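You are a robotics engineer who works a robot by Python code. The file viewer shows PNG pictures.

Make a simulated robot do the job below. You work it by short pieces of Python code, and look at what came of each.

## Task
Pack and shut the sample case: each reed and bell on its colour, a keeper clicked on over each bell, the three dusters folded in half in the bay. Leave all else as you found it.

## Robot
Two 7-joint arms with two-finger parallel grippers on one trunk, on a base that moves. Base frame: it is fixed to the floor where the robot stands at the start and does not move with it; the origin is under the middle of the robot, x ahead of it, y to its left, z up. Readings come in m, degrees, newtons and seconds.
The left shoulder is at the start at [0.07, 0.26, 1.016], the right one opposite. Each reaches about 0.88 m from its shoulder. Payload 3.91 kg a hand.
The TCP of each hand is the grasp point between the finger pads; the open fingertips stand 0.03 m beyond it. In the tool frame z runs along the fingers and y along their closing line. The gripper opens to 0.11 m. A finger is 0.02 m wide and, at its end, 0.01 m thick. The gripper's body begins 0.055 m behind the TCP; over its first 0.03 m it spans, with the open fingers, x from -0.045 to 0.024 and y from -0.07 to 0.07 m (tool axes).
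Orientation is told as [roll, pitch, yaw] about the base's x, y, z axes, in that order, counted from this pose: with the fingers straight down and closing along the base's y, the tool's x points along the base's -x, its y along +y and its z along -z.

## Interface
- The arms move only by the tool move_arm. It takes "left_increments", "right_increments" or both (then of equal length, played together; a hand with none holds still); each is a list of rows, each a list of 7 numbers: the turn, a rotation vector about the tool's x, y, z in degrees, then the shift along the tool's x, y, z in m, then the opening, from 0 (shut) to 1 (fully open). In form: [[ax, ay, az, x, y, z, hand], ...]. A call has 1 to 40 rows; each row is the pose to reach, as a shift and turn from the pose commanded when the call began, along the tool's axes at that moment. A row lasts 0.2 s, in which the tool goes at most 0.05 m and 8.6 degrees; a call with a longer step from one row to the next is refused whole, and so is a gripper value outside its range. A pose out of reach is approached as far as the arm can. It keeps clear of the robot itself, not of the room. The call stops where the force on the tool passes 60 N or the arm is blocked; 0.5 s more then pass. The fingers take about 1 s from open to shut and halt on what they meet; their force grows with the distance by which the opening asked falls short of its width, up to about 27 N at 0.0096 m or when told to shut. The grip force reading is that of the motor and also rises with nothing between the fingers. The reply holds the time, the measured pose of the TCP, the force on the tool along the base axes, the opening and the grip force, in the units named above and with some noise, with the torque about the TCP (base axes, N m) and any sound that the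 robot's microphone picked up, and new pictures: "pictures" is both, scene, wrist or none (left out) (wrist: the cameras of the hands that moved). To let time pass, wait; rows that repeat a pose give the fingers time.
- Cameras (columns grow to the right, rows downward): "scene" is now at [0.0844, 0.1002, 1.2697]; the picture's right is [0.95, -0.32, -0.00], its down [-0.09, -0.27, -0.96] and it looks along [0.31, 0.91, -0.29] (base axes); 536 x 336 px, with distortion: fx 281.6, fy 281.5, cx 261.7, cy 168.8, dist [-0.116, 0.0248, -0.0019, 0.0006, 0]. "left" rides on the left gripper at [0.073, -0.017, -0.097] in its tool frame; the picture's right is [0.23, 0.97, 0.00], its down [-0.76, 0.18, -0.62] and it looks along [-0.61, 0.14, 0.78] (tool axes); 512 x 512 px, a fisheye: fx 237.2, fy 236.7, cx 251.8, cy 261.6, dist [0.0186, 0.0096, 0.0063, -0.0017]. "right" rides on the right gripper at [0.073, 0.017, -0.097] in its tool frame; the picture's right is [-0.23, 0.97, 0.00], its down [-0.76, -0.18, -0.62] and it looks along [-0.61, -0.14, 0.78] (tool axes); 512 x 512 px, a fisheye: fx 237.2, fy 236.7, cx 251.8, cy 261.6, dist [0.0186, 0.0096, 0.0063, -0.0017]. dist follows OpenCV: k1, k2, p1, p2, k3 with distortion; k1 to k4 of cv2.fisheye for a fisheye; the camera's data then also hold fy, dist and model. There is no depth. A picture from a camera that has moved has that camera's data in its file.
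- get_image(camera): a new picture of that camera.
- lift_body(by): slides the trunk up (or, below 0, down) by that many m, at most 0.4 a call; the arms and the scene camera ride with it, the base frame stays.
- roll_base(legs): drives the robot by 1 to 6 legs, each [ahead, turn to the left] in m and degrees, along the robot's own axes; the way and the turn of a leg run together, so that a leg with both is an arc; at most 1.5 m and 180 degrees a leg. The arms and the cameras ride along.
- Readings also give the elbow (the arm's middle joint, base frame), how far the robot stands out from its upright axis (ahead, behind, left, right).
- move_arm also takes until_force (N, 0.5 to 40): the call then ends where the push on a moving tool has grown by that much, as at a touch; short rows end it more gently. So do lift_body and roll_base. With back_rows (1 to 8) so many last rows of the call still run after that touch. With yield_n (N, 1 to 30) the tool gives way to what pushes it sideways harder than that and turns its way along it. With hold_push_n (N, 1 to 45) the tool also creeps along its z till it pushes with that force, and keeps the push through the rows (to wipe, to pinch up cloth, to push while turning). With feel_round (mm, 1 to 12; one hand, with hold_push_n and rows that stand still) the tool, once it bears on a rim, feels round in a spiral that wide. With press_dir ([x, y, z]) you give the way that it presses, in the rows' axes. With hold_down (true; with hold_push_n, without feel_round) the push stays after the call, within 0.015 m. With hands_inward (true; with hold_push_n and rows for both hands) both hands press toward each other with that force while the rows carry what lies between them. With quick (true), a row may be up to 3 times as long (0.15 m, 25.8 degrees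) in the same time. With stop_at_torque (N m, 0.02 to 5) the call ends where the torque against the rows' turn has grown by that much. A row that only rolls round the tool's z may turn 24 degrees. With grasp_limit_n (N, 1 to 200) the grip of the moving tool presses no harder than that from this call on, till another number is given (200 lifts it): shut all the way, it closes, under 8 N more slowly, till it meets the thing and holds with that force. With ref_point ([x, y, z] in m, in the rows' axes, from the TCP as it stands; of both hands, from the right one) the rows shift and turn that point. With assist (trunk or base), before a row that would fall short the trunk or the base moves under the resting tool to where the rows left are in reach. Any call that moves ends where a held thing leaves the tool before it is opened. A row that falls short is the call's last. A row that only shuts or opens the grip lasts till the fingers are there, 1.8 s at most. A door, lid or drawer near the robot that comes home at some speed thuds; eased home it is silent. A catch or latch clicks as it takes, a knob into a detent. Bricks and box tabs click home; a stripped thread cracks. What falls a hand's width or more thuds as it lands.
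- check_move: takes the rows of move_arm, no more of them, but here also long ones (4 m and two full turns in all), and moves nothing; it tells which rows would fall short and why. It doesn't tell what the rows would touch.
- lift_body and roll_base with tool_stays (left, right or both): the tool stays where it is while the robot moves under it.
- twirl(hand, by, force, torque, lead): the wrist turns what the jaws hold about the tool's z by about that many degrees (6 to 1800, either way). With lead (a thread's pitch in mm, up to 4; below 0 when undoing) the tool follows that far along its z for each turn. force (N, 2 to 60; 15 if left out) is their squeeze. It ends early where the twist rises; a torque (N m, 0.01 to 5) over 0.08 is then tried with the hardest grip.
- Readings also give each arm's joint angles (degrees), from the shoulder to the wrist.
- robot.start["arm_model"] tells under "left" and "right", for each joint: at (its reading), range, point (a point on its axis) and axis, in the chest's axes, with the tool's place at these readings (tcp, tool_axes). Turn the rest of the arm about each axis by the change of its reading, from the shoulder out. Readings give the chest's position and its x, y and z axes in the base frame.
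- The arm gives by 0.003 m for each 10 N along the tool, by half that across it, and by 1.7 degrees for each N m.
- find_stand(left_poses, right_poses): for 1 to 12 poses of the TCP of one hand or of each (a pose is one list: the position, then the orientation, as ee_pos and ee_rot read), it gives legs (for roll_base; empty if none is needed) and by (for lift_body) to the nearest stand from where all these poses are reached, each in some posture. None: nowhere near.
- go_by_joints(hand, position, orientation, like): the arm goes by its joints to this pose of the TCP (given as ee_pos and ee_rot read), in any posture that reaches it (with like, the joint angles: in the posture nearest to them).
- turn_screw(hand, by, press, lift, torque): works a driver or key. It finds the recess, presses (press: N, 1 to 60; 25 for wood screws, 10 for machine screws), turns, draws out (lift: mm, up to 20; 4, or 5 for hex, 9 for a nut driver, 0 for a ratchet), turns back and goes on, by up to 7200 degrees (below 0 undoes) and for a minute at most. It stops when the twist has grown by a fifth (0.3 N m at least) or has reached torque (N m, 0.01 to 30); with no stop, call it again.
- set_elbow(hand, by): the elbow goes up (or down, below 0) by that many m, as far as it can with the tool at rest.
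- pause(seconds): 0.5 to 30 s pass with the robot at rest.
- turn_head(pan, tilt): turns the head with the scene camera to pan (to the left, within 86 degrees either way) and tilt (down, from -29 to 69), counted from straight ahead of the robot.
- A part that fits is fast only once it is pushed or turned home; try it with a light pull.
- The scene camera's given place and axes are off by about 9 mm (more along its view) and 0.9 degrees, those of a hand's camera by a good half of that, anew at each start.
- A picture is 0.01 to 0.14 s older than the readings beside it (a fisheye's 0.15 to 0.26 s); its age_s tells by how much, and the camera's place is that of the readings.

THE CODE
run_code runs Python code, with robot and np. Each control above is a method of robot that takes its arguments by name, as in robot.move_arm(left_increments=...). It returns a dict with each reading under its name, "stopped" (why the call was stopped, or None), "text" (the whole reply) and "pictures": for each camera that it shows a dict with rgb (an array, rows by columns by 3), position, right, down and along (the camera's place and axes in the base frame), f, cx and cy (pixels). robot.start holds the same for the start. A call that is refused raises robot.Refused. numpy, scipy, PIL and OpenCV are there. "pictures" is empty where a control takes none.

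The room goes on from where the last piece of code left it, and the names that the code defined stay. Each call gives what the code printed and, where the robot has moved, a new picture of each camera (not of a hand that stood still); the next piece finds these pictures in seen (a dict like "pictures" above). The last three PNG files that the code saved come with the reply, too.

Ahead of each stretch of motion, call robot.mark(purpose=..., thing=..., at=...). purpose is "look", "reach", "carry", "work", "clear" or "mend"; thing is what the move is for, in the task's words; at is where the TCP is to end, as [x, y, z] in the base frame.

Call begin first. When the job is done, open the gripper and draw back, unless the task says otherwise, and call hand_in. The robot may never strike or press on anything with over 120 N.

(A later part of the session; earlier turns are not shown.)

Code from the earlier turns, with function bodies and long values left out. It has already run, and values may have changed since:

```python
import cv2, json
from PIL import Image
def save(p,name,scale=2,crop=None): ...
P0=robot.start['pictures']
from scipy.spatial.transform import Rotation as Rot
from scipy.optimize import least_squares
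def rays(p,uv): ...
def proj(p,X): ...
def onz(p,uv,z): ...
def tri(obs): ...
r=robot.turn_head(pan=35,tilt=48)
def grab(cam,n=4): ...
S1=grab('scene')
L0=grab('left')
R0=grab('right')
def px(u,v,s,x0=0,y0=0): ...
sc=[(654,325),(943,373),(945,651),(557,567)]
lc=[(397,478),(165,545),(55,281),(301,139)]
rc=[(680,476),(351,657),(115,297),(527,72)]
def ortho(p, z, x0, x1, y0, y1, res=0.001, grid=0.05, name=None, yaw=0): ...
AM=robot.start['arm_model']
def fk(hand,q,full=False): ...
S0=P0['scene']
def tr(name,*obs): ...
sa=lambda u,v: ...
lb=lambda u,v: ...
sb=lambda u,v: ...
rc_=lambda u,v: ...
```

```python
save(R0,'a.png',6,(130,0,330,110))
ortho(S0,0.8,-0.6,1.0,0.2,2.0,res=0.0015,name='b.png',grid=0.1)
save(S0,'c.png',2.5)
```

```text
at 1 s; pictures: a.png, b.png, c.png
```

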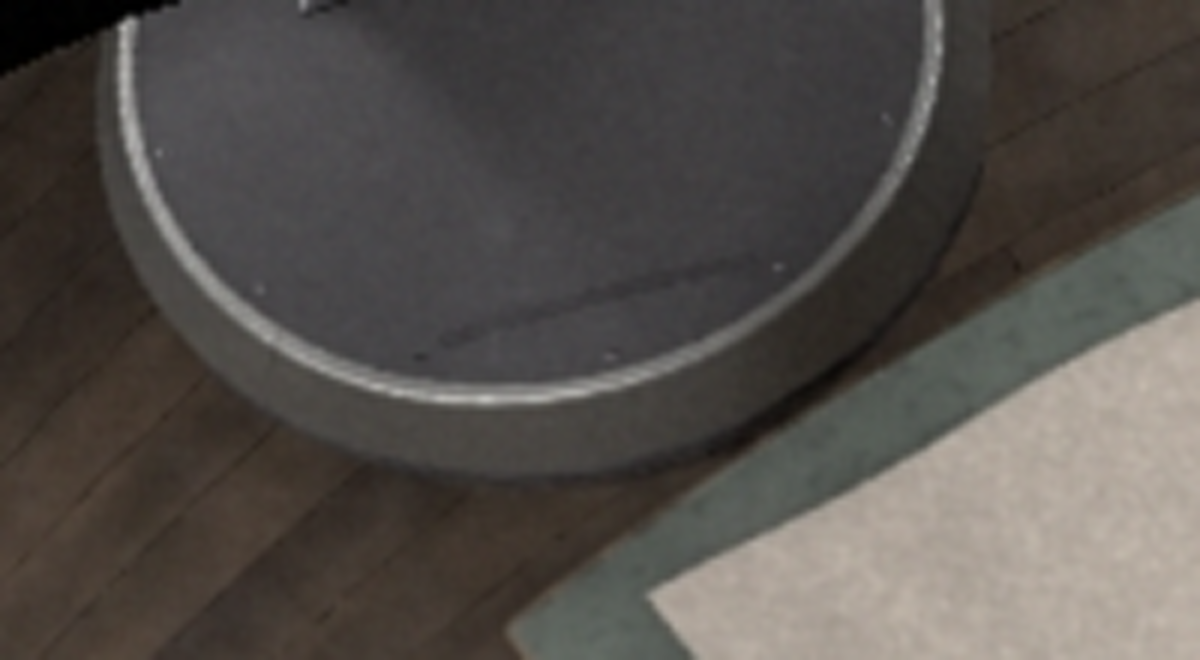

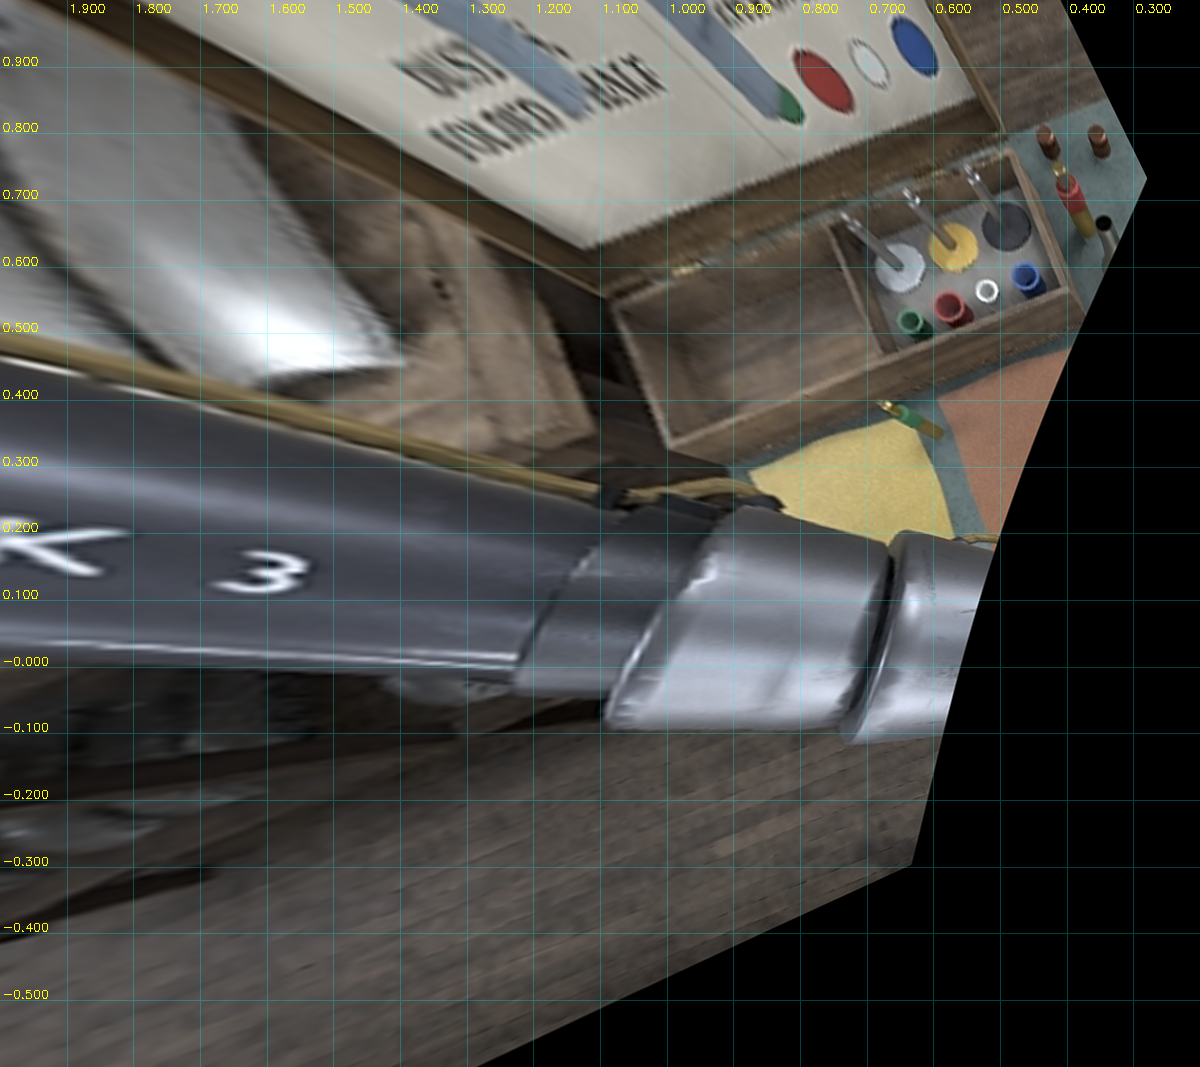

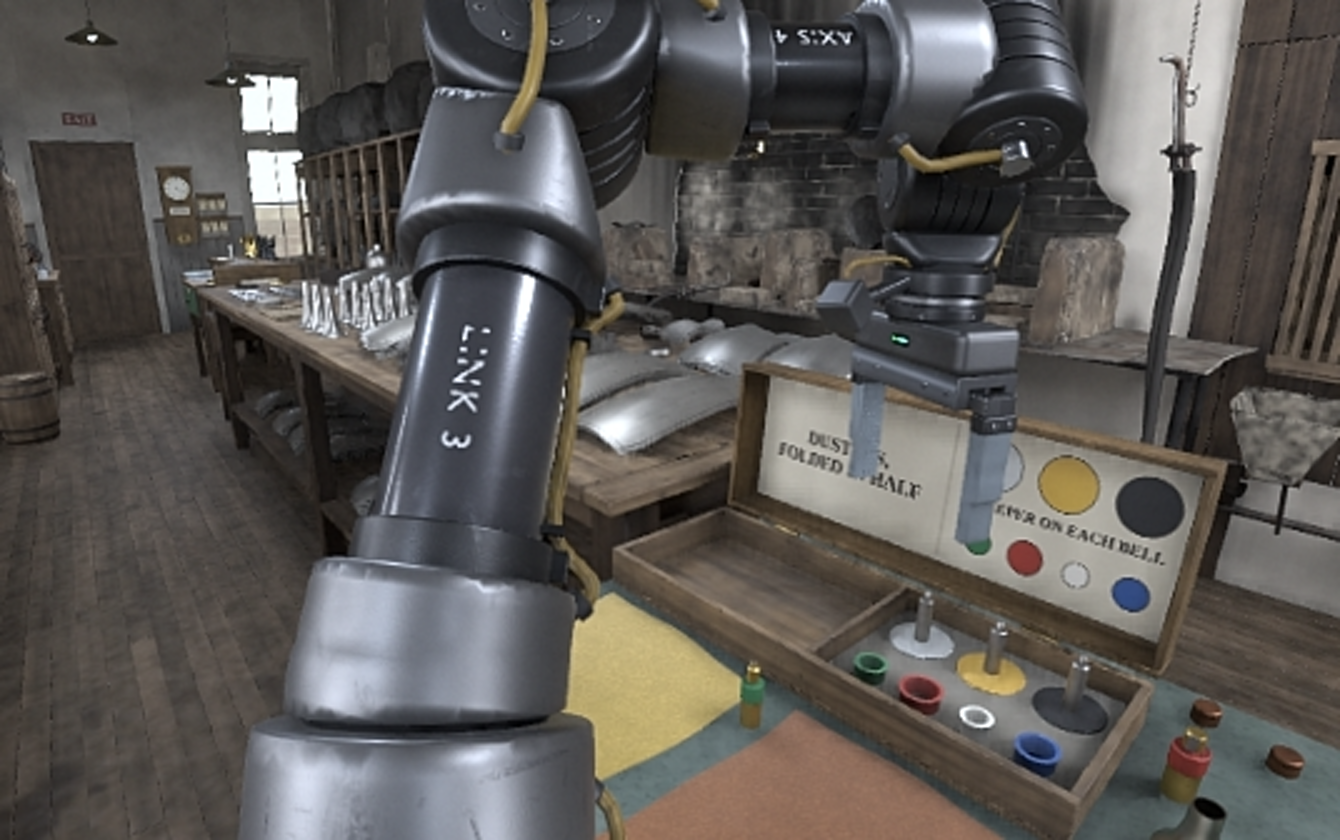

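```python
for z in (0.2,0.25,0.3):
    print(z,onz(R0,[px(305,12,6,130,0),px(345,3,6,130,0),px(480,400,6,130,0),px(125,60,6,130,0),px(935,30,6,130,0)],z)[:,:2].round(3).tolist())
D0=np.diag([-1.,1,-1])
def rpy2R(r): return Rot.from_euler('xyz',r,degrees=True).as_matrix()@D0
def R2rpy(R): return Rot.from_matrix(R@D0).as_euler('xyz',degrees=True)
def Rz(a): return Rot.from_euler('z',a,degrees=True).as_matrix()
LIM={h:np.array(AM[h]['range']) for h in AM}
def ik(hand,P,R,q0,it=150,center=0.3):
    q=np.array(q0,float); lo,hi=LIM[hand].T; mid=(lo+hi)/2; hr=(hi-lo)/2
    for k in range(it):
        p,T,pts,axs=fk(hand,q,True)
        e=np.r_[P-p,0.3*Rot.from_matrix(R@T.T).as_rotvec()]
        J=np.r_[np.cross(axs,p-pts).T,0.3*axs.T]
        Jp=J.T@np.linalg.inv(J@J.T+1e-4*np.eye(6))
        s=(q-mid)/hr; g=-s**5*(center if k<it-10 else 0)
        dq=Jp@e+(np.eye(7)-np.linalg.pinv(J)@J)@g
        m=np.abs(dq).max(); 
        if m>0.25: dq*=0.25/m
        q=np.clip(q+np.degrees(dq),lo,hi)
        if m<2e-4: break
    p,T,pts,axs=fk(hand,q,True)
    err=np.linalg.norm(np.r_[P-p,0.3*Rot.from_matrix(R@T.T).as_rotvec()])
    return q,err,np.minimum(q-lo,hi-q).min(),pts[3]
rng=np.random.default_rng(0)
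def allik(hand,P,R,n=25):
    out=[]
    for i in range(n):
        q,e,m,el=ik(hand,P,R,rng.uniform(*LIM[hand].T))
        if e<0.002 and not any(np.abs(q-o[0]).max()<10 for o in out): out.append((q,m,el))
    return sorted(out,key=lambda o:-o[1])
for P,yaw in (([0.55,-0.25,-0.18],0),([0.55,-0.25,-0.18],-30),([0.4,-0.1,-0.18],90),([0.4,-0.1,-0.18],-90)):
    print(P,yaw)
    for q,m,el in allik('right',np.array(P),rpy2R([0,0,yaw]),15): print('  ',q.round(0),round(m),el.round(2))
```

```text
0.2 [[-0.083, -0.134], [-0.08, -0.109], [0.21, -0.098], [-0.1, -0.25], [0.032, 0.227]]
0.25 [[-0.06, -0.126], [-0.056, -0.102], [0.219, -0.092], [-0.075, -0.236], [0.05, 0.217]]
0.3 [[-0.036, -0.118], [-0.033, -0.096], [0.228, -0.086], [-0.051, -0.222], [0.068, 0.206]]
[0.55, -0.25, -0.18] 0
[0.55, -0.25, -0.18] -30
[0.4, -0.1, -0.18] 90
   [ 119.   14. -109.  126.  -64.   16.  111.] 18 [ 0.4  -0.32  0.17]
[0.4, -0.1, -0.18] -90
   [ 119.   14. -109.  126.  -64.   16.  -69.] 18 [ 0.4  -0.32  0.17]
at 1 s; pictures: none, as the robot has not moved
```

```python
def rodr(a,t):
    K=np.array([[0,-a[2],a[1]],[a[2],0,-a[0]],[-a[1],a[0],0]]); return np.eye(3)+np.sin(t)*K+(1-np.cos(t))*K@K
AX={h:np.array(AM[h]['axis'])/np.linalg.norm(AM[h]['axis'],axis=1)[:,None] for h in AM}; PT={h:np.array(AM[h]['point']) for h in AM}
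def fk(hand,q,full=False):
    m=AM[hand]; R=np.eye(3); t=np.zeros(3); pts=[]; axs=[]
    for i in range(7):
        a=AX[hand][i]; p=PT[hand][i]
        pts.append(R@p+t); axs.append(R@a)
        Ri=rodr(a,np.radians(q[i]-m['at'][i])); t=R@(p-Ri@p)+t; R=R@Ri
    P=R@np.array(m['tcp'])+t; T=R@np.array(m['tool_axes']).T
    return (P,T,np.array(pts),np.array(axs)) if full else (P,T)
def ik(hand,P,R,q0,w=0.004):
    lo,hi=LIM[hand].T; mid=(lo+hi)/2; hr=(hi-lo)/2
    def f(q):
        p,T=fk(hand,q); s=(q-mid)/hr
        return np.r_[p-P,0.3*Rot.from_matrix(T@R.T).as_rotvec(),w*s**3]
    def jac(q):
        p,T,pts,axs=fk(hand,q,True); s=(q-mid)/hr
        return np.r_[np.cross(axs,p-pts).T*np.pi/180,0.3*axs.T*np.pi/180,np.diag(w*3*s**2/hr)]
    s=least_squares(f,np.clip(q0,lo+.01,hi-.01),jac,bounds=(lo,hi),max_nfev=80,x_scale=50)
    q=s.x; return q,np.linalg.norm(s.fun[:6]),np.minimum(q-lo,hi-q).min(),fk(hand,q,True)[2][3]
for P,yaw in (([0.55,-0.25,-0.18],0),([0.65,-0.25,-0.18],0),([0.55,-0.05,-0.18],0),([0.4,-0.1,-0.18],90),([0.4,-0.1,-0.35],0),([0.55,-0.1,-0.35],0),([0.55,-0.3,-0.35],0)):
    print(P,yaw)
    for q,m,el in allik('right',np.array(P),rpy2R([0,0,yaw]),25): print('  ',q.round(0),round(m),el.round(2))
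```

```text
[0.55, -0.25, -0.18] 0
   [ 118.   28. -122.   98.  -69.   22.  157.] 15 [ 0.38 -0.41  0.15]
   [ 128.  -23.  143.  100.   49.   28. -161.] 0 [ 0.37 -0.13  0.2 ]
[0.65, -0.25, -0.18] 0
   [ 112.   15. -128.   64.  -70.   33.  137.] 14 [ 0.42 -0.34  0.12]
   [ 114.  -17.  132.   65.   67.   35. -137.] 6 [ 0.42 -0.17  0.13]
[0.55, -0.05, -0.18] 0
   [ 114.    3. -114.   85.  -69.   26.  172.] 0 [ 0.42 -0.25  0.14]
   [ 128.   -6. -142.   91.  -33.   37. -172.] 0 [ 0.38 -0.2   0.21]
[0.4, -0.1, -0.18] 90
   [ 122.   13. -113.  126.  -60.   16.  112.] 18 [ 0.4  -0.32  0.19]
[0.4, -0.1, -0.35] 0
   [  98.    9. -121.  119.  -60.   -7. -164.] 8 [ 0.45 -0.29  0.04]
[0.55, -0.1, -0.35] 0
   [  92.   10. -112.   83.  -69.    4.  164.] 8 [ 0.45 -0.3  -0.  ]
[0.55, -0.3, -0.35] 0
   [  94.   35. -115.   90.  -67.    3.  145.] 17 [ 0.4  -0.45  0.01]
   [ 100.  -22.  127.   92.   56.    8. -159.] 1 [ 0.43 -0.14  0.04]
at 1 s; pictures: none, as the robot has not moved
```

```python
TY=21.4; RT=Rz(TY)
def W(u,v,z): return RT@np.array([u,v,z])
def U(X): return np.asarray(X)@RT
pts={'k1':(0.896,0.121,0.83),'k2':(0.876,0.043,0.83),'bb':(0.855,-0.051,0.86),'bbhi':(0.855,-0.051,0.95),'blue':(0.649,-0.099,0.86),'green':(0.553,0.433,0.86),'ps':(0.77,0.38,0.95),'sg':(0.675,0.38,0.87),'sb':(0.675,0.21,0.87)}
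def test(hand,u0,v0,hd,P,yaw,q0,cz=1.016,pitch=0,roll=0):
    Rc=Rz(hd); Pc=Rc.T@(np.array(P)-[u0,v0,cz]); return ik(hand,Pc,Rc.T@rpy2R([roll,pitch,yaw]),q0,w=0.002)
for (u0,v0,hd) in ((0.1,0.36,30),(0.1,0.36,40),(0.12,0.36,30),(0.1,0.30,35)):
  for yaw in (-30,-60):
    print(u0,v0,hd,yaw)
    for n,P in pts.items():
        q,e,m,el=test('right',u0,v0,hd,P,yaw,[120,10,-125,90,-55,25,-120])
        print('   ',n,q.round(0),round(e,4),round(m))
```

```text
0.1 0.36 30 -30
    k1 [ 126.   49. -147.   81.  -63.   20. -172.] 0.0887 0
    k2 [ 131.   58. -147.   89.  -69.   12. -172.] 0.1168 0
    bb [ 143.   68. -147.   97.  -83.    3. -172.] 0.1606 0
    bbhi [ 149.   64. -147.   94.  -84.    8. -172.] 0.1762 0
    blue [ 140.   78. -147.  112.  -84.    1. -172.] 0.1848 0
    green [ 125.   23. -116.  125.  -62.   20. -110.] 0.0 19
    ps [ 134.   22. -142.   81.  -65.   44. -160.] 0.0 5
    sg [ 127.   32. -127.  109.  -66.   25. -138.] 0.0 18
    sb [ 139.   57. -134.  121.  -77.   21. -154.] 0.0 7
0.1 0.36 30 -60
    k1 [ 118.   44. -147.   55.  -70.   37. -172.] 0.0055 0
    k2 [ 125.   56. -147.   66.  -71.   26. -172.] 0.0262 0
    bb [ 138.   66. -147.   74.  -81.   14. -172.] 0.0721 0
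    bbhi [ 145.   63. -147.   72.  -84.   16. -172.] 0.0949 0
    blue [ 140.   81. -147.   89.  -84.    7. -172.] 0.1549 0
    green [ 125.   23. -116.  125.  -62.   20.  -80.] 0.0 19
    ps [ 132.   23. -139.   80.  -69.   42. -132.] 0.0 8
    sg [ 127.   32. -126.  109.  -67.   24. -108.] 0.0 17
    sb [ 138.   57. -133.  121.  -77.   21. -124.] 0.0 7
0.1 0.36 40 -30
    k1 [ 137.   66. -147.   90.  -77.    9. -172.] 0.1017 0
    k2 [ 142.   74. -147.   94.  -84.    1. -172.] 0.1325 0
    bb [ 140.   77. -147.   90.  -84.   -4. -172.] 0.1978 0
    bbhi [ 147.   72. -147.   86.  -84.    1. -172.] 0.2314 0
    blue [ 128.   87. -147.  106.  -84.   -9. -172.] 0.2632 0
    green [ 128.   35. -118.  135.  -65.   19. -103.] 0.0 9
    ps [ 141.   38. -143.   92.  -73.   37. -158.] 0.0 4
    sg [ 133.   47. -129.  119.  -72.   22. -134.] 0.0 12
    sb [ 156.   69. -147.  128.  -84.   19. -151.] 0.0131 0
0.1 0.36 40 -60
    k1 [ 130.   63. -147.   66.  -78.   23. -172.] 0.0138 0
    k2 [ 140.   74. -147.   73.  -84.   11. -172.] 0.0451 0
    bb [ 141.   77. -147.   69.  -84.    4. -172.] 0.1174 0
    bbhi [ 145.   72. -147.   64.  -84.    7. -172.] 0.1602 0
    blue [ -30.  143.  -93.  109.   37.   30. -152.] 0.0 4
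    green [ 128.   35. -118.  135.  -65.   19.  -73.] 0.0 9
    ps [ 140.   39. -141.   92.  -74.   36. -129.] 0.0 6
    sg [ 133.   47. -129.  119.  -72.   21. -104.] 0.0 12
    sb [ 156.   69. -147.  128.  -84.   19. -121.] 0.0131 0
0.12 0.36 30 -30
    k1 [ 128.   50. -147.   85.  -64.   19. -172.] 0.0792 0
    k2 [ 134.   60. -147.   93.  -71.   11. -172.] 0.1081 0
    bb [ 144.   69. -147.   99.  -84.    3. -172.] 0.1523 0
    bbhi [ 150.   65. -147.   96.  -84.    9. -172.] 0.1708 0
    blue [ 139.   78. -147.  114.  -84.    1. -172.] 0.1907 0
    green [ 126.   22. -115.  128.  -62.   20. -106.] 0.0 16
    ps [ 135.   24. -139.   87.  -66.   41. -156.] 0.0 8
    sg [ 128.   32. -125.  113.  -66.   24. -134.] 0.0 18
    sb [ 139.   58. -133.  125.  -77.   20. -149.] 0.0 7
0.12 0.36 30 -60
    k1 [ 121.   47. -146.   61.  -70.   34. -170.] 0.0 1
    k2 [ 128.   58. -147.   70.  -73.   25. -172.] 0.0174 0
    bb [ 141.   69. -147.   78.  -84.   12. -172.] 0.0646 0
    bbhi [ 145.   64. -147.   74.  -84.   16. -172.] 0.0934 0
    blue [ 139.   82. -147.   90.  -84.    7. -172.] 0.1676 0
    green [ 126.   22. -115.  128.  -62.   20.  -76.] 0.0 16
    ps [ 134.   25. -136.   86.  -69.   40. -128.] 0.0 11
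    sg [ 127.   33. -124.  113.  -67.   24. -104.] 0.0 17
    sb [ 139.   58. -132.  125.  -77.   20. -119.] 0.0 7
0.1 0.3 35 -30
    k1 [ 127.   51. -147.   82.  -65.   21. -172.] 0.068 0
    k2 [ 134.   61. -147.   90.  -72.   12. -172.] 0.0936 0
    bb [ 144.   70. -147.   96.  -84.    4. -172.] 0.1356 0
    bbhi [ 150.   65. -147.   93.  -84.   10. -172.] 0.1576 0
    blue [ 140.   79. -147.  112.  -84.    4. -172.] 0.1824 0
    green [ 125.   20. -117.  120.  -62.   21. -108.] 0.0 22
    ps [ 133.   22. -142.   80.  -66.   44. -156.] 0.0 5
    sg [ 127.   31. -127.  106.  -66.   25. -134.] 0.0 18
    sb [ 138.   56. -132.  123.  -76.   21. -145.] 0.0 8
0.1 0.3 35 -60
    k1 [ 120.   47. -146.   60.  -71.   33. -167.] 0.0 1
    k2 [ 127.   58. -147.   66.  -75.   27. -172.] 0.005 0
    bb [ 141.   69. -147.   75.  -84.   14. -172.] 0.0492 0
    bbhi [ 145.   65. -147.   71.  -84.   17. -172.] 0.0874 0
    blue [ 139.   82. -147.   90.  -84.    8. -170.] 0.1727 0
    green [ 125.   20. -117.  120.  -62.   21.  -78.] 0.0 22
    ps [ 132.   23. -139.   79.  -69.   43. -128.] 0.0 8
    sg [ 126.   31. -126.  106.  -67.   25. -104.] 0.0 17
    sb [ 138.   56. -132.  123.  -76.   21. -115.] 0.0 8
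at 1 s; pictures: none, as the robot has not moved
```

```python
def Rv(ax,t):
    return Rot.from_rotvec(np.outer(t,ax)).as_matrix()
def sample(N,zt=np.array([0,0,-1.])):
    lo,hi=LIM['right'].T
    q=rng.uniform([40,-23,-147,2],[170,110,0,144],(N,4)); t=np.radians(q)
    R=Rv([0,-1,0],t[:,0])@Rv([-1,0,0],t[:,1])@Rv([0,0,-1],t[:,2])
    el=np.array([0.07,-0.2603,0])+R@np.array([0.031,0,-0.3784])
    R=R@Rv([0,-1,0],t[:,3]); p5=el+R@np.array([-0.031,0,-0.2321])
    d=np.einsum('nji,j->ni',R,zt)  # tool z in forearm frame
    t6=np.arcsin(np.clip(d[:,0],-1,1)); t5=np.arctan2(-d[:,1],-d[:,2])
    res=[]
    for a5,a6 in ((t5,t6),((t5+2*np.pi)%(2*np.pi)-np.pi,np.pi-t6)):
        R5=R@Rv([-1,0,0],a5); p6=p5+R5@np.array([0,0,-0.0775]); P=p6+0.19*zt
        Q=np.c_[q,np.degrees(a5),np.degrees(a6)]
        m=np.minimum(Q-lo[:6],hi[:6]-Q).min(1); k=m>0
        res.append(np.c_[P,m,Q,el][k])
    return np.concatenate(res)
SM=np.concatenate([sample(1000000) for _ in range(6)])
print(SM.shape, fk('right',list(SM[0,4:10])+[0])[0],SM[0,:3])
for z in (-0.1,-0.18,-0.27,-0.36,-0.45):
    k=np.abs(SM[:,2]-z)<0.012; s=SM[k]
    G=np.zeros((14,22))
    ix=np.round((0.8-s[:,0])/0.05).astype(int); iy=np.round((0.35-s[:,1])/0.05).astype(int)
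    ok=(ix>=0)&(ix<14)&(iy>=0)&(iy<22)&(np.abs(0.8-ix*.05-s[:,0])<0.012)&(np.abs(0.35-iy*.05-s[:,1])<0.015)
    np.maximum.at(G,(ix[ok],iy[ok]),s[ok,3])
    print('z',z); print('     ',' '.join('%3d'%round(35-5*j) for j in range(22)))
    for i in range(14): print('%.2f '%(0.8-.05*i),' '.join('%3d'%g for g in G[i]))
```

```text
(1904949, 13) [ 0.1848 -0.4127 -0.4441] [ 0.1849 -0.4128 -0.444 ]
z -0.1
       35  30  25  20  15  10   5   0  -5 -10 -15 -20 -25 -30 -35 -40 -45 -50 -55 -60 -65 -70
0.80    0   0   0   0   0   0   0   0   0   0   0   0   0   0   0   0   0   0   0   0   0   0
0.75    0   0   0   0   0   0   0   0   0   0   0   0   0   0   0   0   0   0   0   0   0   0
0.70    0   0   0   0   0   0   0   0   0   0   0   0   0   0   0   0   0   0   0   0   0   0
0.65    0   0   0   0   0   0   0   1  10  13  12  12  11  10   8   5   2   0   0   0   0   0
0.60    0   0   0   0   0   0   4  12  19  17  18  17  16  14  11   9   6   4   1   0   0   0
0.55    0   0   0   0   0   1  11  16  23  22  21  19  16  14  13  10   8   6   3   0   0   0
0.50    0   0   0   0   0   7  14  22  25  25  23  21  18  16  13  10   6   4   2   0   0   0
0.45    0   0   0   0   1  10  16  23  28  28  26  23  20  17  13  10   5   3   0   0   0   0
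0.40    0   0   0   0   3  11  18  25  26  22  18  16  14  15  14   9   4   0   0   0   0   0
0.35    0   0   0   0   4  11  17  23  19  13   9   6   4   4   7   8   3   0   0   0   0   0
0.30    0   0   0   0   3  10  17  19  11   5   0   0   0   0   0   1   0   0   0   0   0   0
0.25    0   0   0   0   2   8  15  13   4   0   0   0   0   0   0   0   0   0   0   0   0   0
0.20    0   0   0   0   0   6  11   8   0   0   0   0   0   0   0   0   0   0   0   0   0   0
0.15    0   0   0   0   0   4  10   4   0   0   0   0   0   0   0   0   0   0   0   0   0   0
z -0.18
       35  30  25  20  15  10   5   0  -5 -10 -15 -20 -25 -30 -35 -40 -45 -50 -55 -60 -65 -70
0.80    0   0   0   0   0   0   0   0   0   0   0   0   0   0   0   0   0   0   0   0   0   0
0.75    0   0   0   0   0   0   0   0   0   0   0   0   0   0   0   0   0   0   0   0   0   0
0.70    0   0   0   0   0   0   0   0   0   1   8  10  11   8   6   1   0   0   0   0   0   0
0.65    0   0   0   0   0   0   0   7  14  17  18  17  16  14  13  12  10   8   0   0   0   0
0.60    0   0   0   0   0   0   7  16  21  21  20  19  17  16  14  14  12  10   7   5   0   0
0.55    0   0   0   0   0   4  12  18  23  22  21  21  19  17  16  14  12  10   9   7   5   0
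0.50    0   0   0   0   0   7  15  20  25  24  23  23  20  18  16  14  11  10   7   6   5   4
0.45    0   0   0   0   2   9  16  22  27  27  24  23  20  18  16  13   9   7   4   3   3   1
0.40    0   0   0   0   2   9  17  22  25  21  16  13  12  12  13  12   7   4   1   0   0   0
0.35    0   0   0   0   1   9  16  21  16  11   6   3   1   2   3   7   4   0   0   0   0   0
0.30    0   0   0   0   0   7  13  15   8   2   0   0   0   0   0   0   1   0   0   0   0   0
0.25    0   0   0   0   0   4   8  10   2   0   0   0   0   0   0   0   0   0   0   0   0   0
0.20    0   0   0   0   0   0   4   4   0   0   0   0   0   0   0   0   0   0   0   0   0   0
0.15    0   0   0   0   0   0   0   0   0   0   0   0   0   0   0   0   0   0   0   0   0   0
z -0.27
       35  30  25  20  15  10   5   0  -5 -10 -15 -20 -25 -30 -35 -40 -45 -50 -55 -60 -65 -70
0.80    0   0   0   0   0   0   0   0   0   0   0   0   0   0   0   0   0   0   0   0   0   0
0.75    0   0   0   0   0   0   0   0   0   1   5  11   2   5   0   0   0   0   0   0   0   0
0.70    0   0   0   0   0   0   0   5   9   8  14  15  15  14  12  10   3   0   0   0   0   0
0.65    0   0   0   0   0   0   1   7  15  20  20  19  19  18  18  17  15  13   7   0   0   0
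0.60    0   0   0   0   0   0   7  15  22  22  21  22  21  19  20  18  17  16  15  12   1   0
0.55    0   0   0   0   0   4  12  18  24  24  23  22  21  20  19  18  17  16  16  14  13   3
0.50    0   0   0   0   0   8  14  21  25  23  23  22  21  20  19  18  16  15  14  14  13  12
0.45    0   0   0   0   1   8  15  20  27  25  24  23  21  19  18  17  16  14  12  11  11  11
0.40    0   0   0   0   2   8  15  21  24  22  17  15  14  15  16  15  14  10   9   9   9   9
0.35    0   0   0   0   0   7  13  19  19  13   8   5   4   4   6  10  11   7   5   2   1   3
0.30    0   0   0   0   0   4  11  15  12   4   0   0   0   0   0   1   6   1   2   4   5   3
0.25    0   0   0   0   0   1   6   9   4   0   0   0   0   0   0   0   0   5  13  16  15  14
0.20    0   0   0   0   0   0   0   3   0   0   0   0   0   0   0   0   0   2  11   5  11  19
0.15    0   0   0   0   0   0   0   0   0   0   0   0   0   0   0   0   0   0   0   0   0   0
z -0.36
       35  30  25  20  15  10   5   0  -5 -10 -15 -20 -25 -30 -35 -40 -45 -50 -55 -60 -65 -70
0.80    0   0   0   0   0   0   0   0   0   0   0   0   0   0   0   0   0   0   0   0   0   0
0.75    0   0   0   0   0   0   0   0   0   0   0  11  13   0   0   0   0   0   0   0   0   0
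0.70    0   0   0   0   0   0   0   0   9  15  20  19  17  18  13  14   7   0   0   0   0   0
0.65    0   0   0   0   0   0   2   8  13  19  22  21  21  21  21  21  20  18   5   0   0   0
0.60    0   0   0   0   0   0   5  15  21  23  23  23  23  23  23  22  22  21  19  18   0   0
0.55    0   0   0   0   0   2  12  18  23  24  24  23  24  23  23  23  22  21  22  21  20   7
0.50    0   0   0   0   0   6  14  20  25  25  24  24  23  24  22  22  22  23  22  21  21  21
0.45    0   0   0   0   1   8  15  21  25  24  24  22  23  22  22  21  21  21  22  20  21  21
0.40    0   0   0   0   1   7  14  20  25  24  23  21  19  21  21  21  21  20  20  19  19  19
0.35    0   0   0   0   0   5  11  18  23  19  15  13  11  11  14  18  19  18  17  18  19  20
0.30    0   0   0   0   0   3   8  14  17  12   7   5   2   3   6  10  15  17  17  19  19  20
0.25    0   0   0   0   0   0   4   9  11   4   0   0   0   0   0   3   9  16  23  28  27  28
0.20    0   0   0   0   0   0   0   3   6   0   0   0   0   0   0   0   3  11  20  28  35  36
0.15    0   0   0   0   0   0   0   0   0   0   0   0   0   0   0   0   0   7  16  24  35  39
z -0.45
       35  30  25  20  15  10   5   0  -5 -10 -15 -20 -25 -30 -35 -40 -45 -50 -55 -60 -65 -70
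0.80    0   0   0   0   0   0   0   0   0   0   0   0   0   0   0   0   0   0   0   0   0   0
0.75    0   0   0   0   0   0   0   0   0   0   0   0   0   0   0   0   0   0   0   0   0   0
0.70    0   0   0   0   0   0   0   0   0  11  18  22  25  22  15   0   0   0   0   0   0   0
0.65    0   0   0   0   0   0   0   7  13  19  22  24  26  24  26  24  22  16   0   0   0   0
0.60    0   0   0   0   0   0   5  11  19  25  25  25  26  27  27  27  27  26  25   5   0   0
0.55    0   0   0   0   0   1   9  17  23  26  25  26  27  27  27  27  28  28  28  28  23   0
0.50    0   0   0   0   0   5  13  19  24  26  26  26  26  27  28  27  28  28  29  28  28  26
0.45    0   0   0   0   0   7  14  20  24  25  25  25  26  25  27  28  28  29  29  30  30  30
0.40    0   0   0   0   1   7  14  20  24  24  24  24  25  24  27  28  29  29  30  31  31  32
0.35    0   0   0   0   1   7  13  18  22  23  23  23  22  24  25  28  30  31  31  32  33  33
0.30    0   0   0   0   0   5   9  14  20  21  18  17  16  16  18  22  26  32  35  35  37  36
0.25    0   0   0   0   0   3   7  11  17  16  12   9   9  10  12  16  21  28  35  40  42  42
0.20    0   0   0   0   0   0   3   5  10  13   7   5   3   4   7  11  16  23  30  37  46  49
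0.15    0   0   0   0   0   0   0   0   3   5   3   0   0   0   4   7  13  19  26  33  43  45
at 1 s; pictures: none, as the robot has not moved
```

```python
ST={}
def upd(r):
    for k,v in r.items():
        if k not in('pictures','text'): ST[k]=v
    return r
upd(r)
def pose(h): return np.array(ST[h+'_ee_pos']),rpy2R(ST[h+'_ee_rot'])
def TR(yaw,tilt=0,roll=0): return RT@rpy2R([roll,-tilt,yaw])
def show(h='right'):
    P,R=pose(h); e=R2rpy(RT.T@R)
    print(h,'t',ST['t'],'uvz',U(P),'yaw %.1f tilt %.1f roll %.1f'%(e[2],-e[1],e[0]),'w',ST[h+'_width'],'grip',ST[h+'_finger_force'],'F',U(ST[h+'_contact_force']).round(1),'T',U(ST[h+'_wrist_torque']).round(2),'q',ST[h+'_joint angles'],'stop',ST['stopped'])
def extra(r):
    keys=('t:','left_','right_','trunk travel','robot x','stands out','chest','head pan')
    for l in r['text'].split('\n'):
        if l.strip() and not l.startswith(keys): print('  >>',l)
def torows(h,poses):
    P0_,R0_=pose(h); rows=[]
    for P,R,g in poses:
        rows.append([float(x) for x in np.r_[np.degrees(Rot.from_matrix(R0_.T@R).as_rotvec()),R0_.T@(P-P0_),np.clip(g,0,1)]])
    return rows
LOG=[]
def snap(cam,tag='',n=4):
    p=grab(cam,n); p['tag']=tag; p['cam']=cam
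    if cam!='scene': p['P'],p['R']=pose(cam); p['w']=ST[cam+'_width']
    LOG.append(p); return p
for p,c,t in((L0,'left','start'),(R0,'right','start')):
    p['cam']=c;p['tag']=t;p['P'],p['R']=np.array(robot.start[c+'_ee_pos']),rpy2R(robot.start[c+'_ee_rot']);p['w']=0.11;LOG.append(p)
robot.mark(purpose='reach',thing='green reed',at=[0.4571,0.0032,1.2362])
r=upd(robot.lift_body(by=0.15)); extra(r)
ang=[8,26,49,72,95,118,141,162,175,180]
rows=[[0,0,a,0,0,0,1] for a in ang]
print(robot.check_move(right_increments=rows)['text'])
r=upd(robot.move_arm(right_increments=rows)); extra(r); show()
p=snap('right','back'); save(p,'a.png',2)
```

```text
every row is in reach
  >> right joints allow a turn about the tool's z of: [180.0, -200.0]
right t 6.3 uvz [ 0.4264 -0.1636  1.236 ] yaw 158.6 tilt -0.0 roll -0.1 w 0.11 grip 0.0 F [-0.2 -0.3 -0.1] T [ 0.04 -0.04  0.  ] q [147.5, -5.0, -115.3, 81.3, -69.6, 61.1, -5.7] stop None
at 6 s; pictures: scene, right, left, a.png
```

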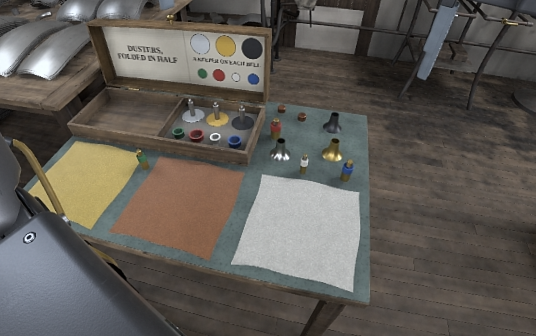

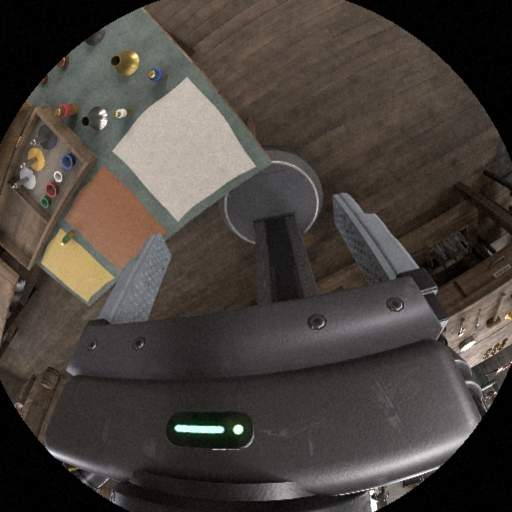

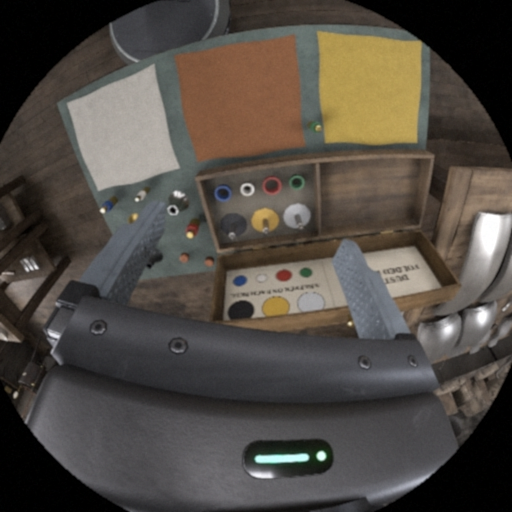

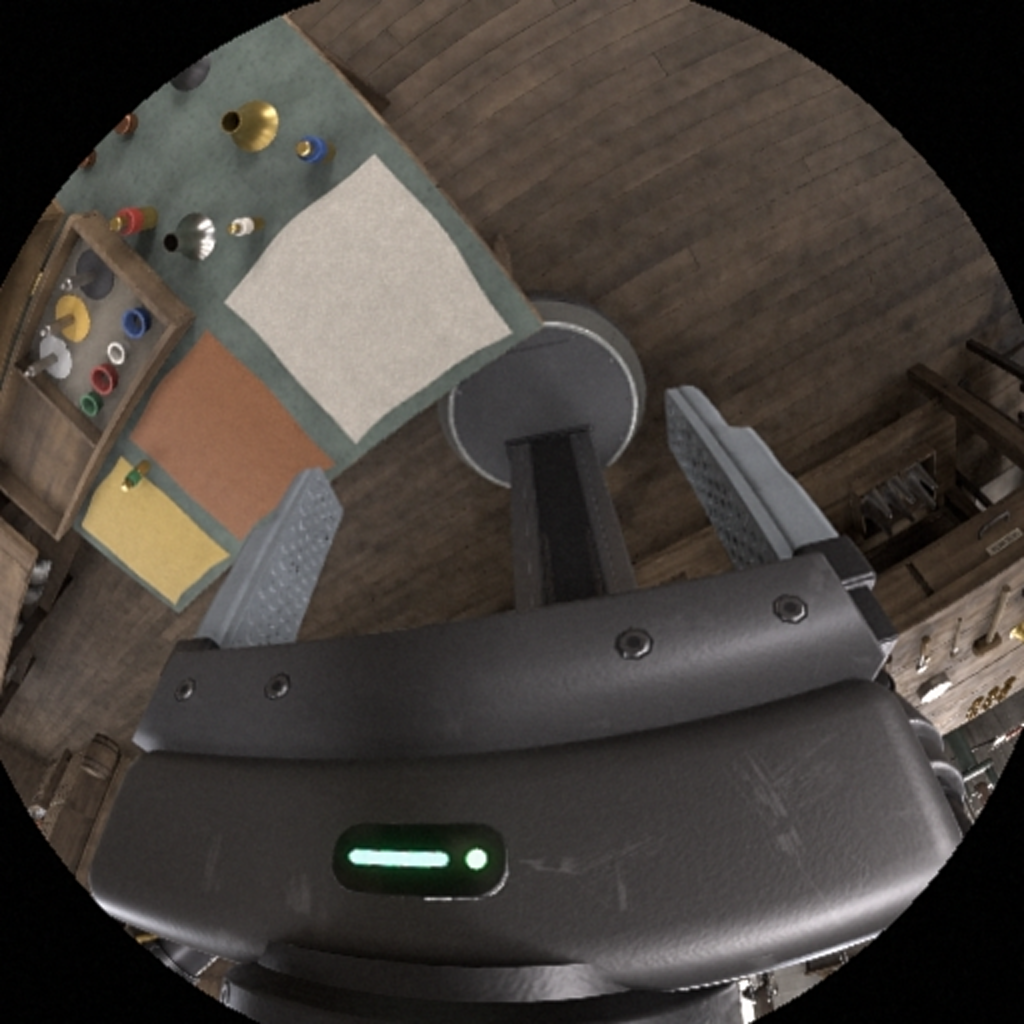

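```python
Rb=p
L1=snap('left','lifted'); S2=snap('scene','lifted')
ortho(Rb,0.0,-2.0,1.0,-1.5,2.0,res=0.003,grid=0.25,name='a.png')
save(S2,'b.png',5,(60,0,300,170))
save(L1,'c.png',4,(170,120,490,360))
```

```text
at 6 s; pictures: a.png, b.png, c.png
```

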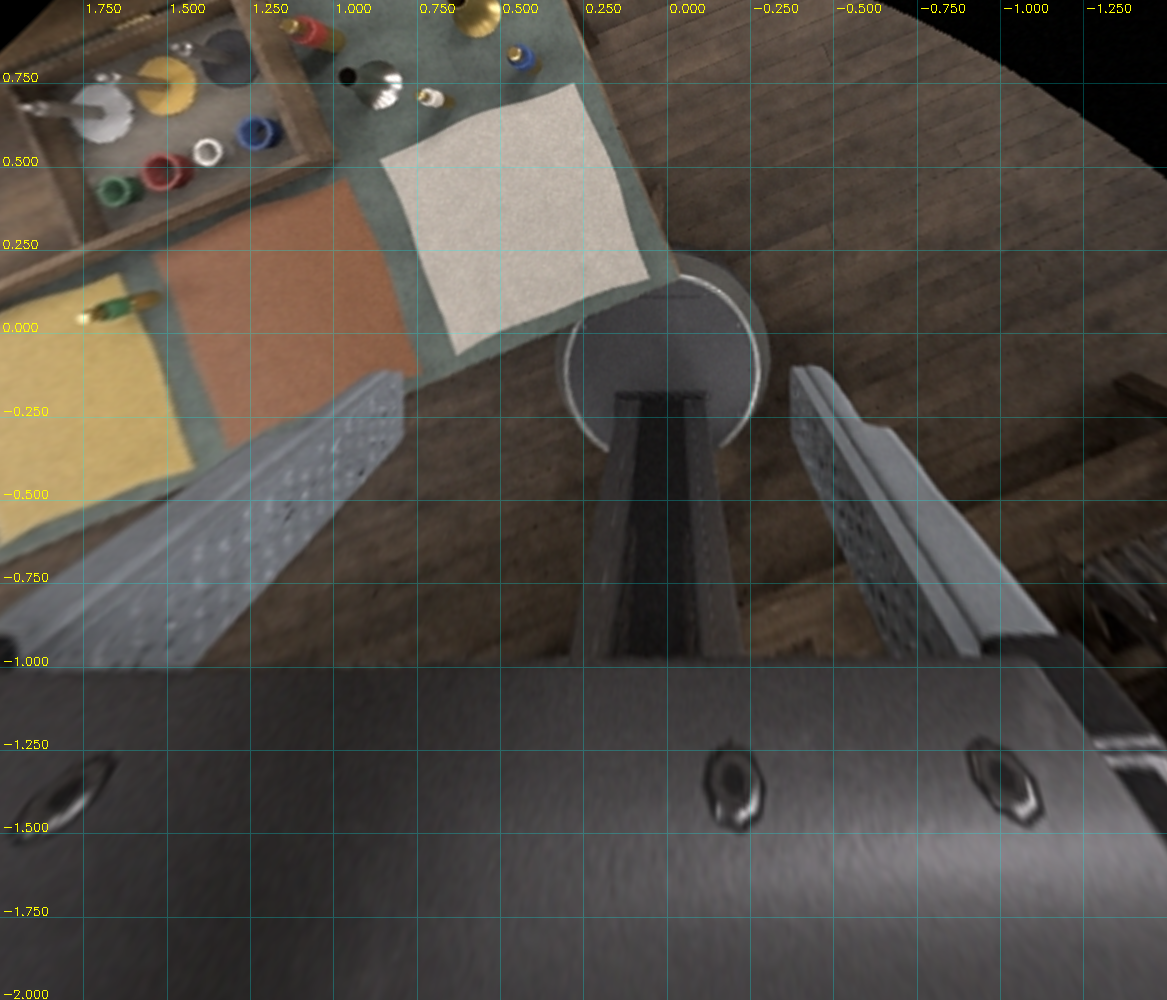

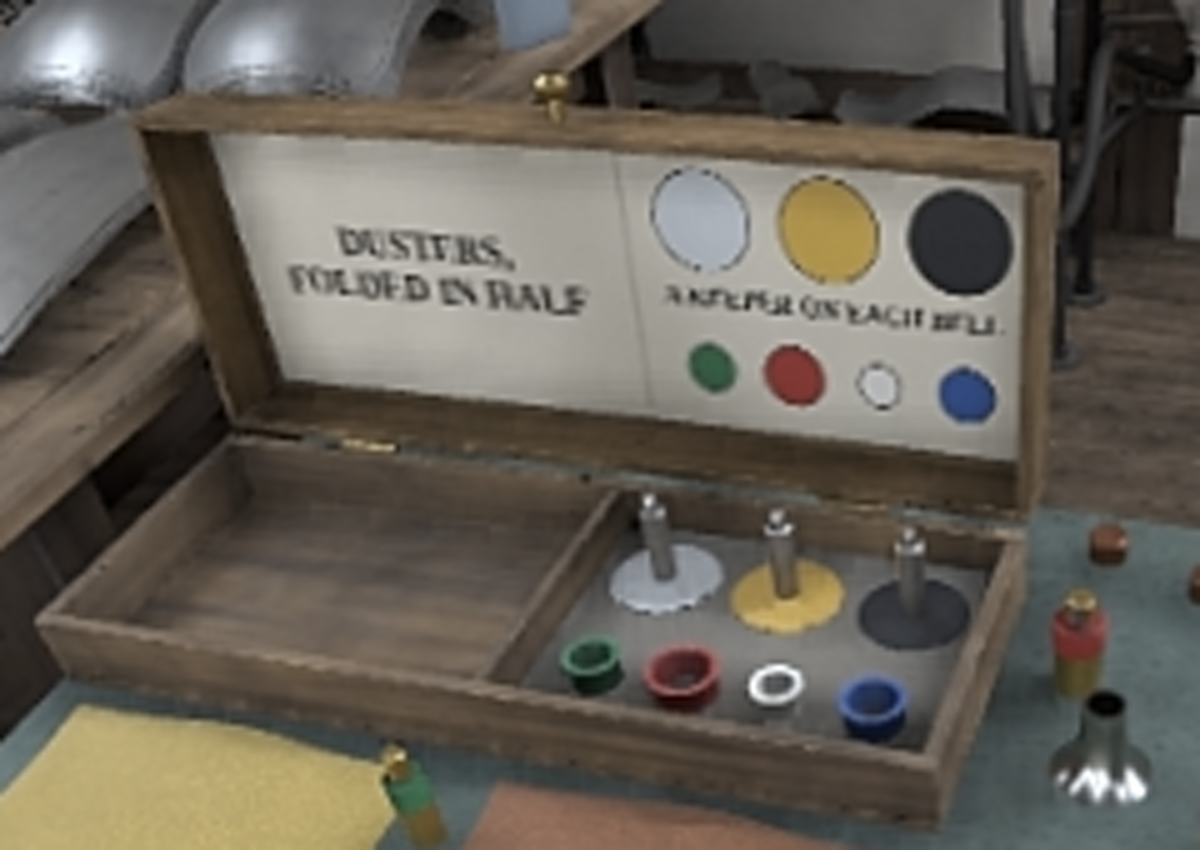

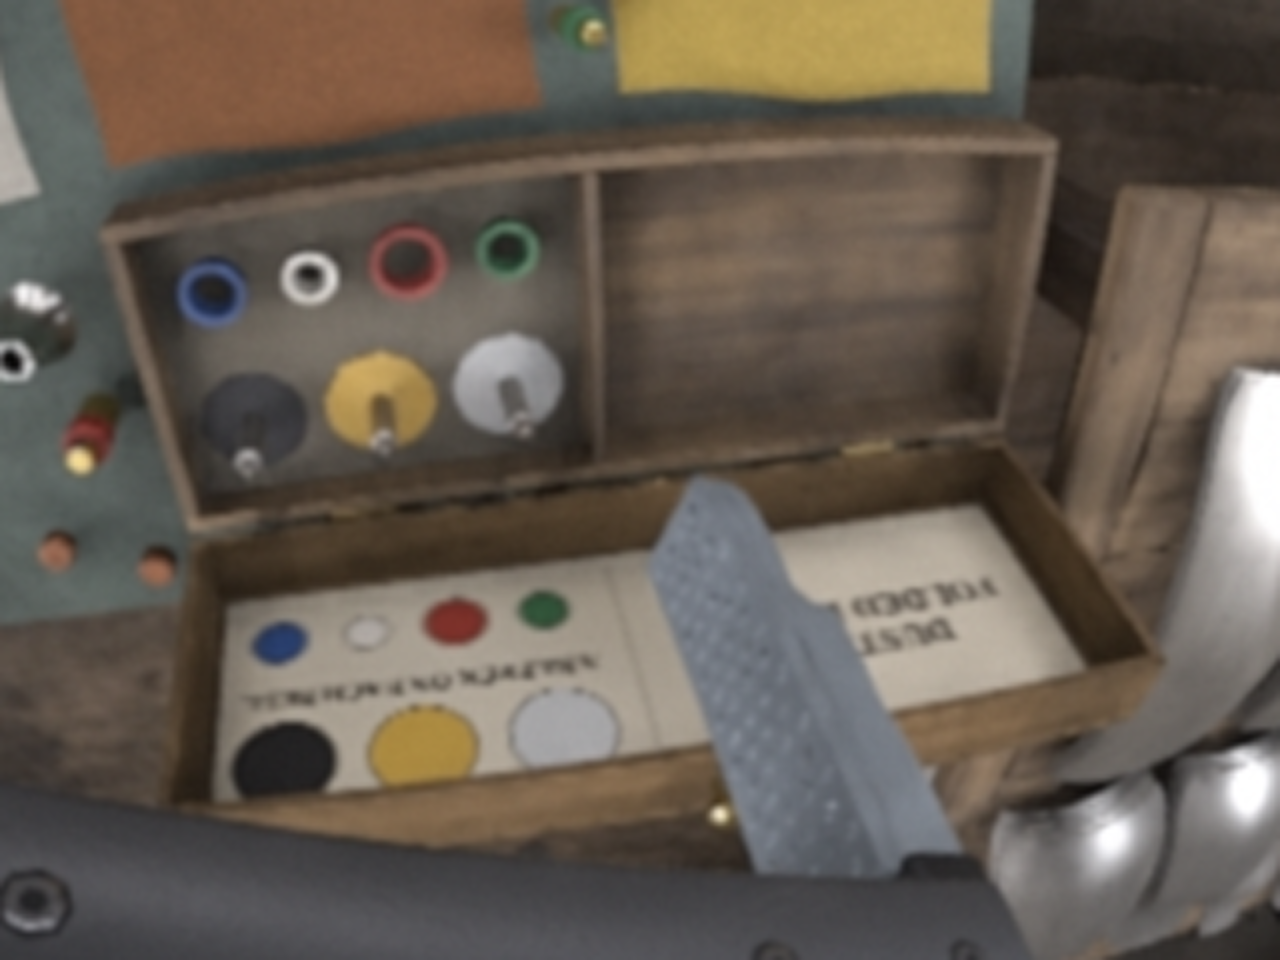

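```python
tg=W(0.15,0.34,0); a=np.degrees(np.arctan2(tg[1],tg[0])); d=np.hypot(*tg[:2])
robot.mark(purpose='reach',thing='green reed',at=[0.381,0.645,1.236])
r=upd(robot.roll_base(legs=[[0,float(a)],[float(d),0],[0,float(TY+15-a)]])); print(r['text'])
def chest():
    C=np.array(ST['chest position']); A=np.array(ST['chest axes']).T
    return C,A
C,A=chest(); print(U(C),np.degrees(np.arctan2(A[1,0],A[0,0]))-TY)
show()
```

```text
t: 14.7
left_ee_pos: [0.0364, 0.9865, 1.2498]
left_ee_rot: [0.0, 0.0, 38.2]
left_contact_force: [0.1, -0.3, 0.2]
left_wrist_torque: [0.04, 0.02, 0.0]
left_width: 0.11
left_finger_force: 0.0
left_joint angles: [-10.9, 146.7, 15.4, 92.1, -83.1, 55.0, 109.7]
left_elbow: [-0.148, 0.814, 1.475]
right_ee_pos: [0.3676, 0.6393, 1.236]
right_ee_rot: [0.0, 0.0, -142.1]
right_contact_force: [0.0, 0.1, 0.0]
right_wrist_torque: [-0.01, 0.01, -0.01]
right_width: 0.11
right_finger_force: 0.2
right_joint angles: [147.5, -5.2, -115.4, 81.1, -69.8, 61.2, -5.6]
right_elbow: [0.356, 0.372, 1.475]
trunk travel left (down, up): [-0.676, 0.264]
robot x, y, heading: [0.0134, 0.3511, 38.2]
stands out: [0.56, 0.28, 0.55, 0.32]
chest position: [0.0106, 0.3538, 1.1659]
chest axes: [[0.7854, 0.619, 0.0001], [-0.619, 0.7854, -0.0008], [-0.0006, 0.0005, 1.0]]
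head pan, tilt: [35.0, 48.0]
[0.139  0.3255 1.1659] 16.84282618528932
right t 14.7 uvz [0.5755 0.4611 1.236 ] yaw -163.5 tilt -0.0 roll 0.0 w 0.11 grip 0.2 F [0.  0.1 0. ] T [-0.01  0.01 -0.01] q [147.5, -5.2, -115.4, 81.1, -69.8, 61.2, -5.6] stop None
at 15 s; pictures: scene, right, left
```

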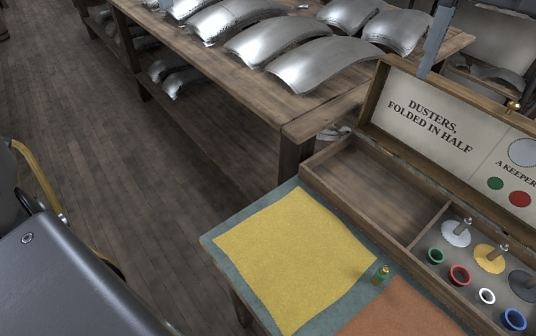

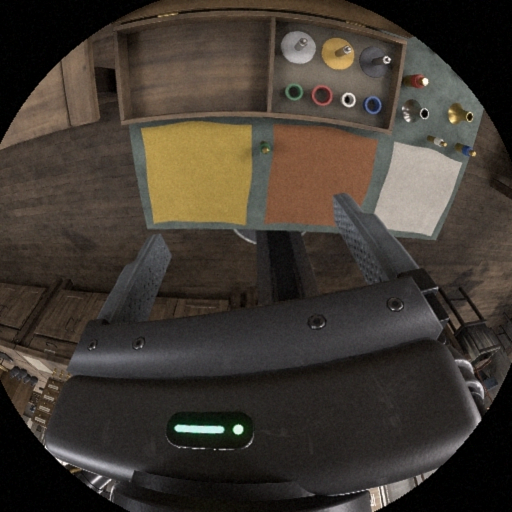

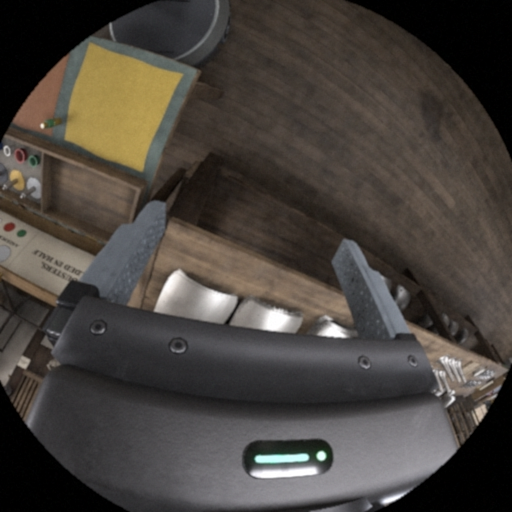

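```python
def omap(p,z,u0,u1,v0,v1,res=0.001,grid=0.05,name=None,marks=()):
    q=dict(p)
    for k in('position','right','down','along'): q[k]=U(p[k])
    im=ortho(q,z,u0,u1,v0,v1,res,grid)
    for m in marks: cv2.drawMarker(im,(int(round((v1-m[1])/res)),int(round((u1-m[0])/res))),(255,0,255),cv2.MARKER_CROSS,9,1)
    if name: Image.fromarray(im).save(name)
    return im
R2=snap('right','stand'); L2=snap('left','stand')
robot.mark(purpose='look',thing='sample case and parts',at=list(ST['right_ee_pos']))
r=upd(robot.turn_head(pan=-25,tilt=52))
S3=snap('scene','stand')
omap(R2,0.797,0.3,0.98,-0.2,0.8,res=0.0008,name='a.png'); omap(Rb,0.797,0.3,0.98,-0.2,0.8,res=0.0008,name='b.png'); save(S3,'c.png',2.5)
```

```text
at 16 s; pictures: scene, a.png, b.png, c.png
```

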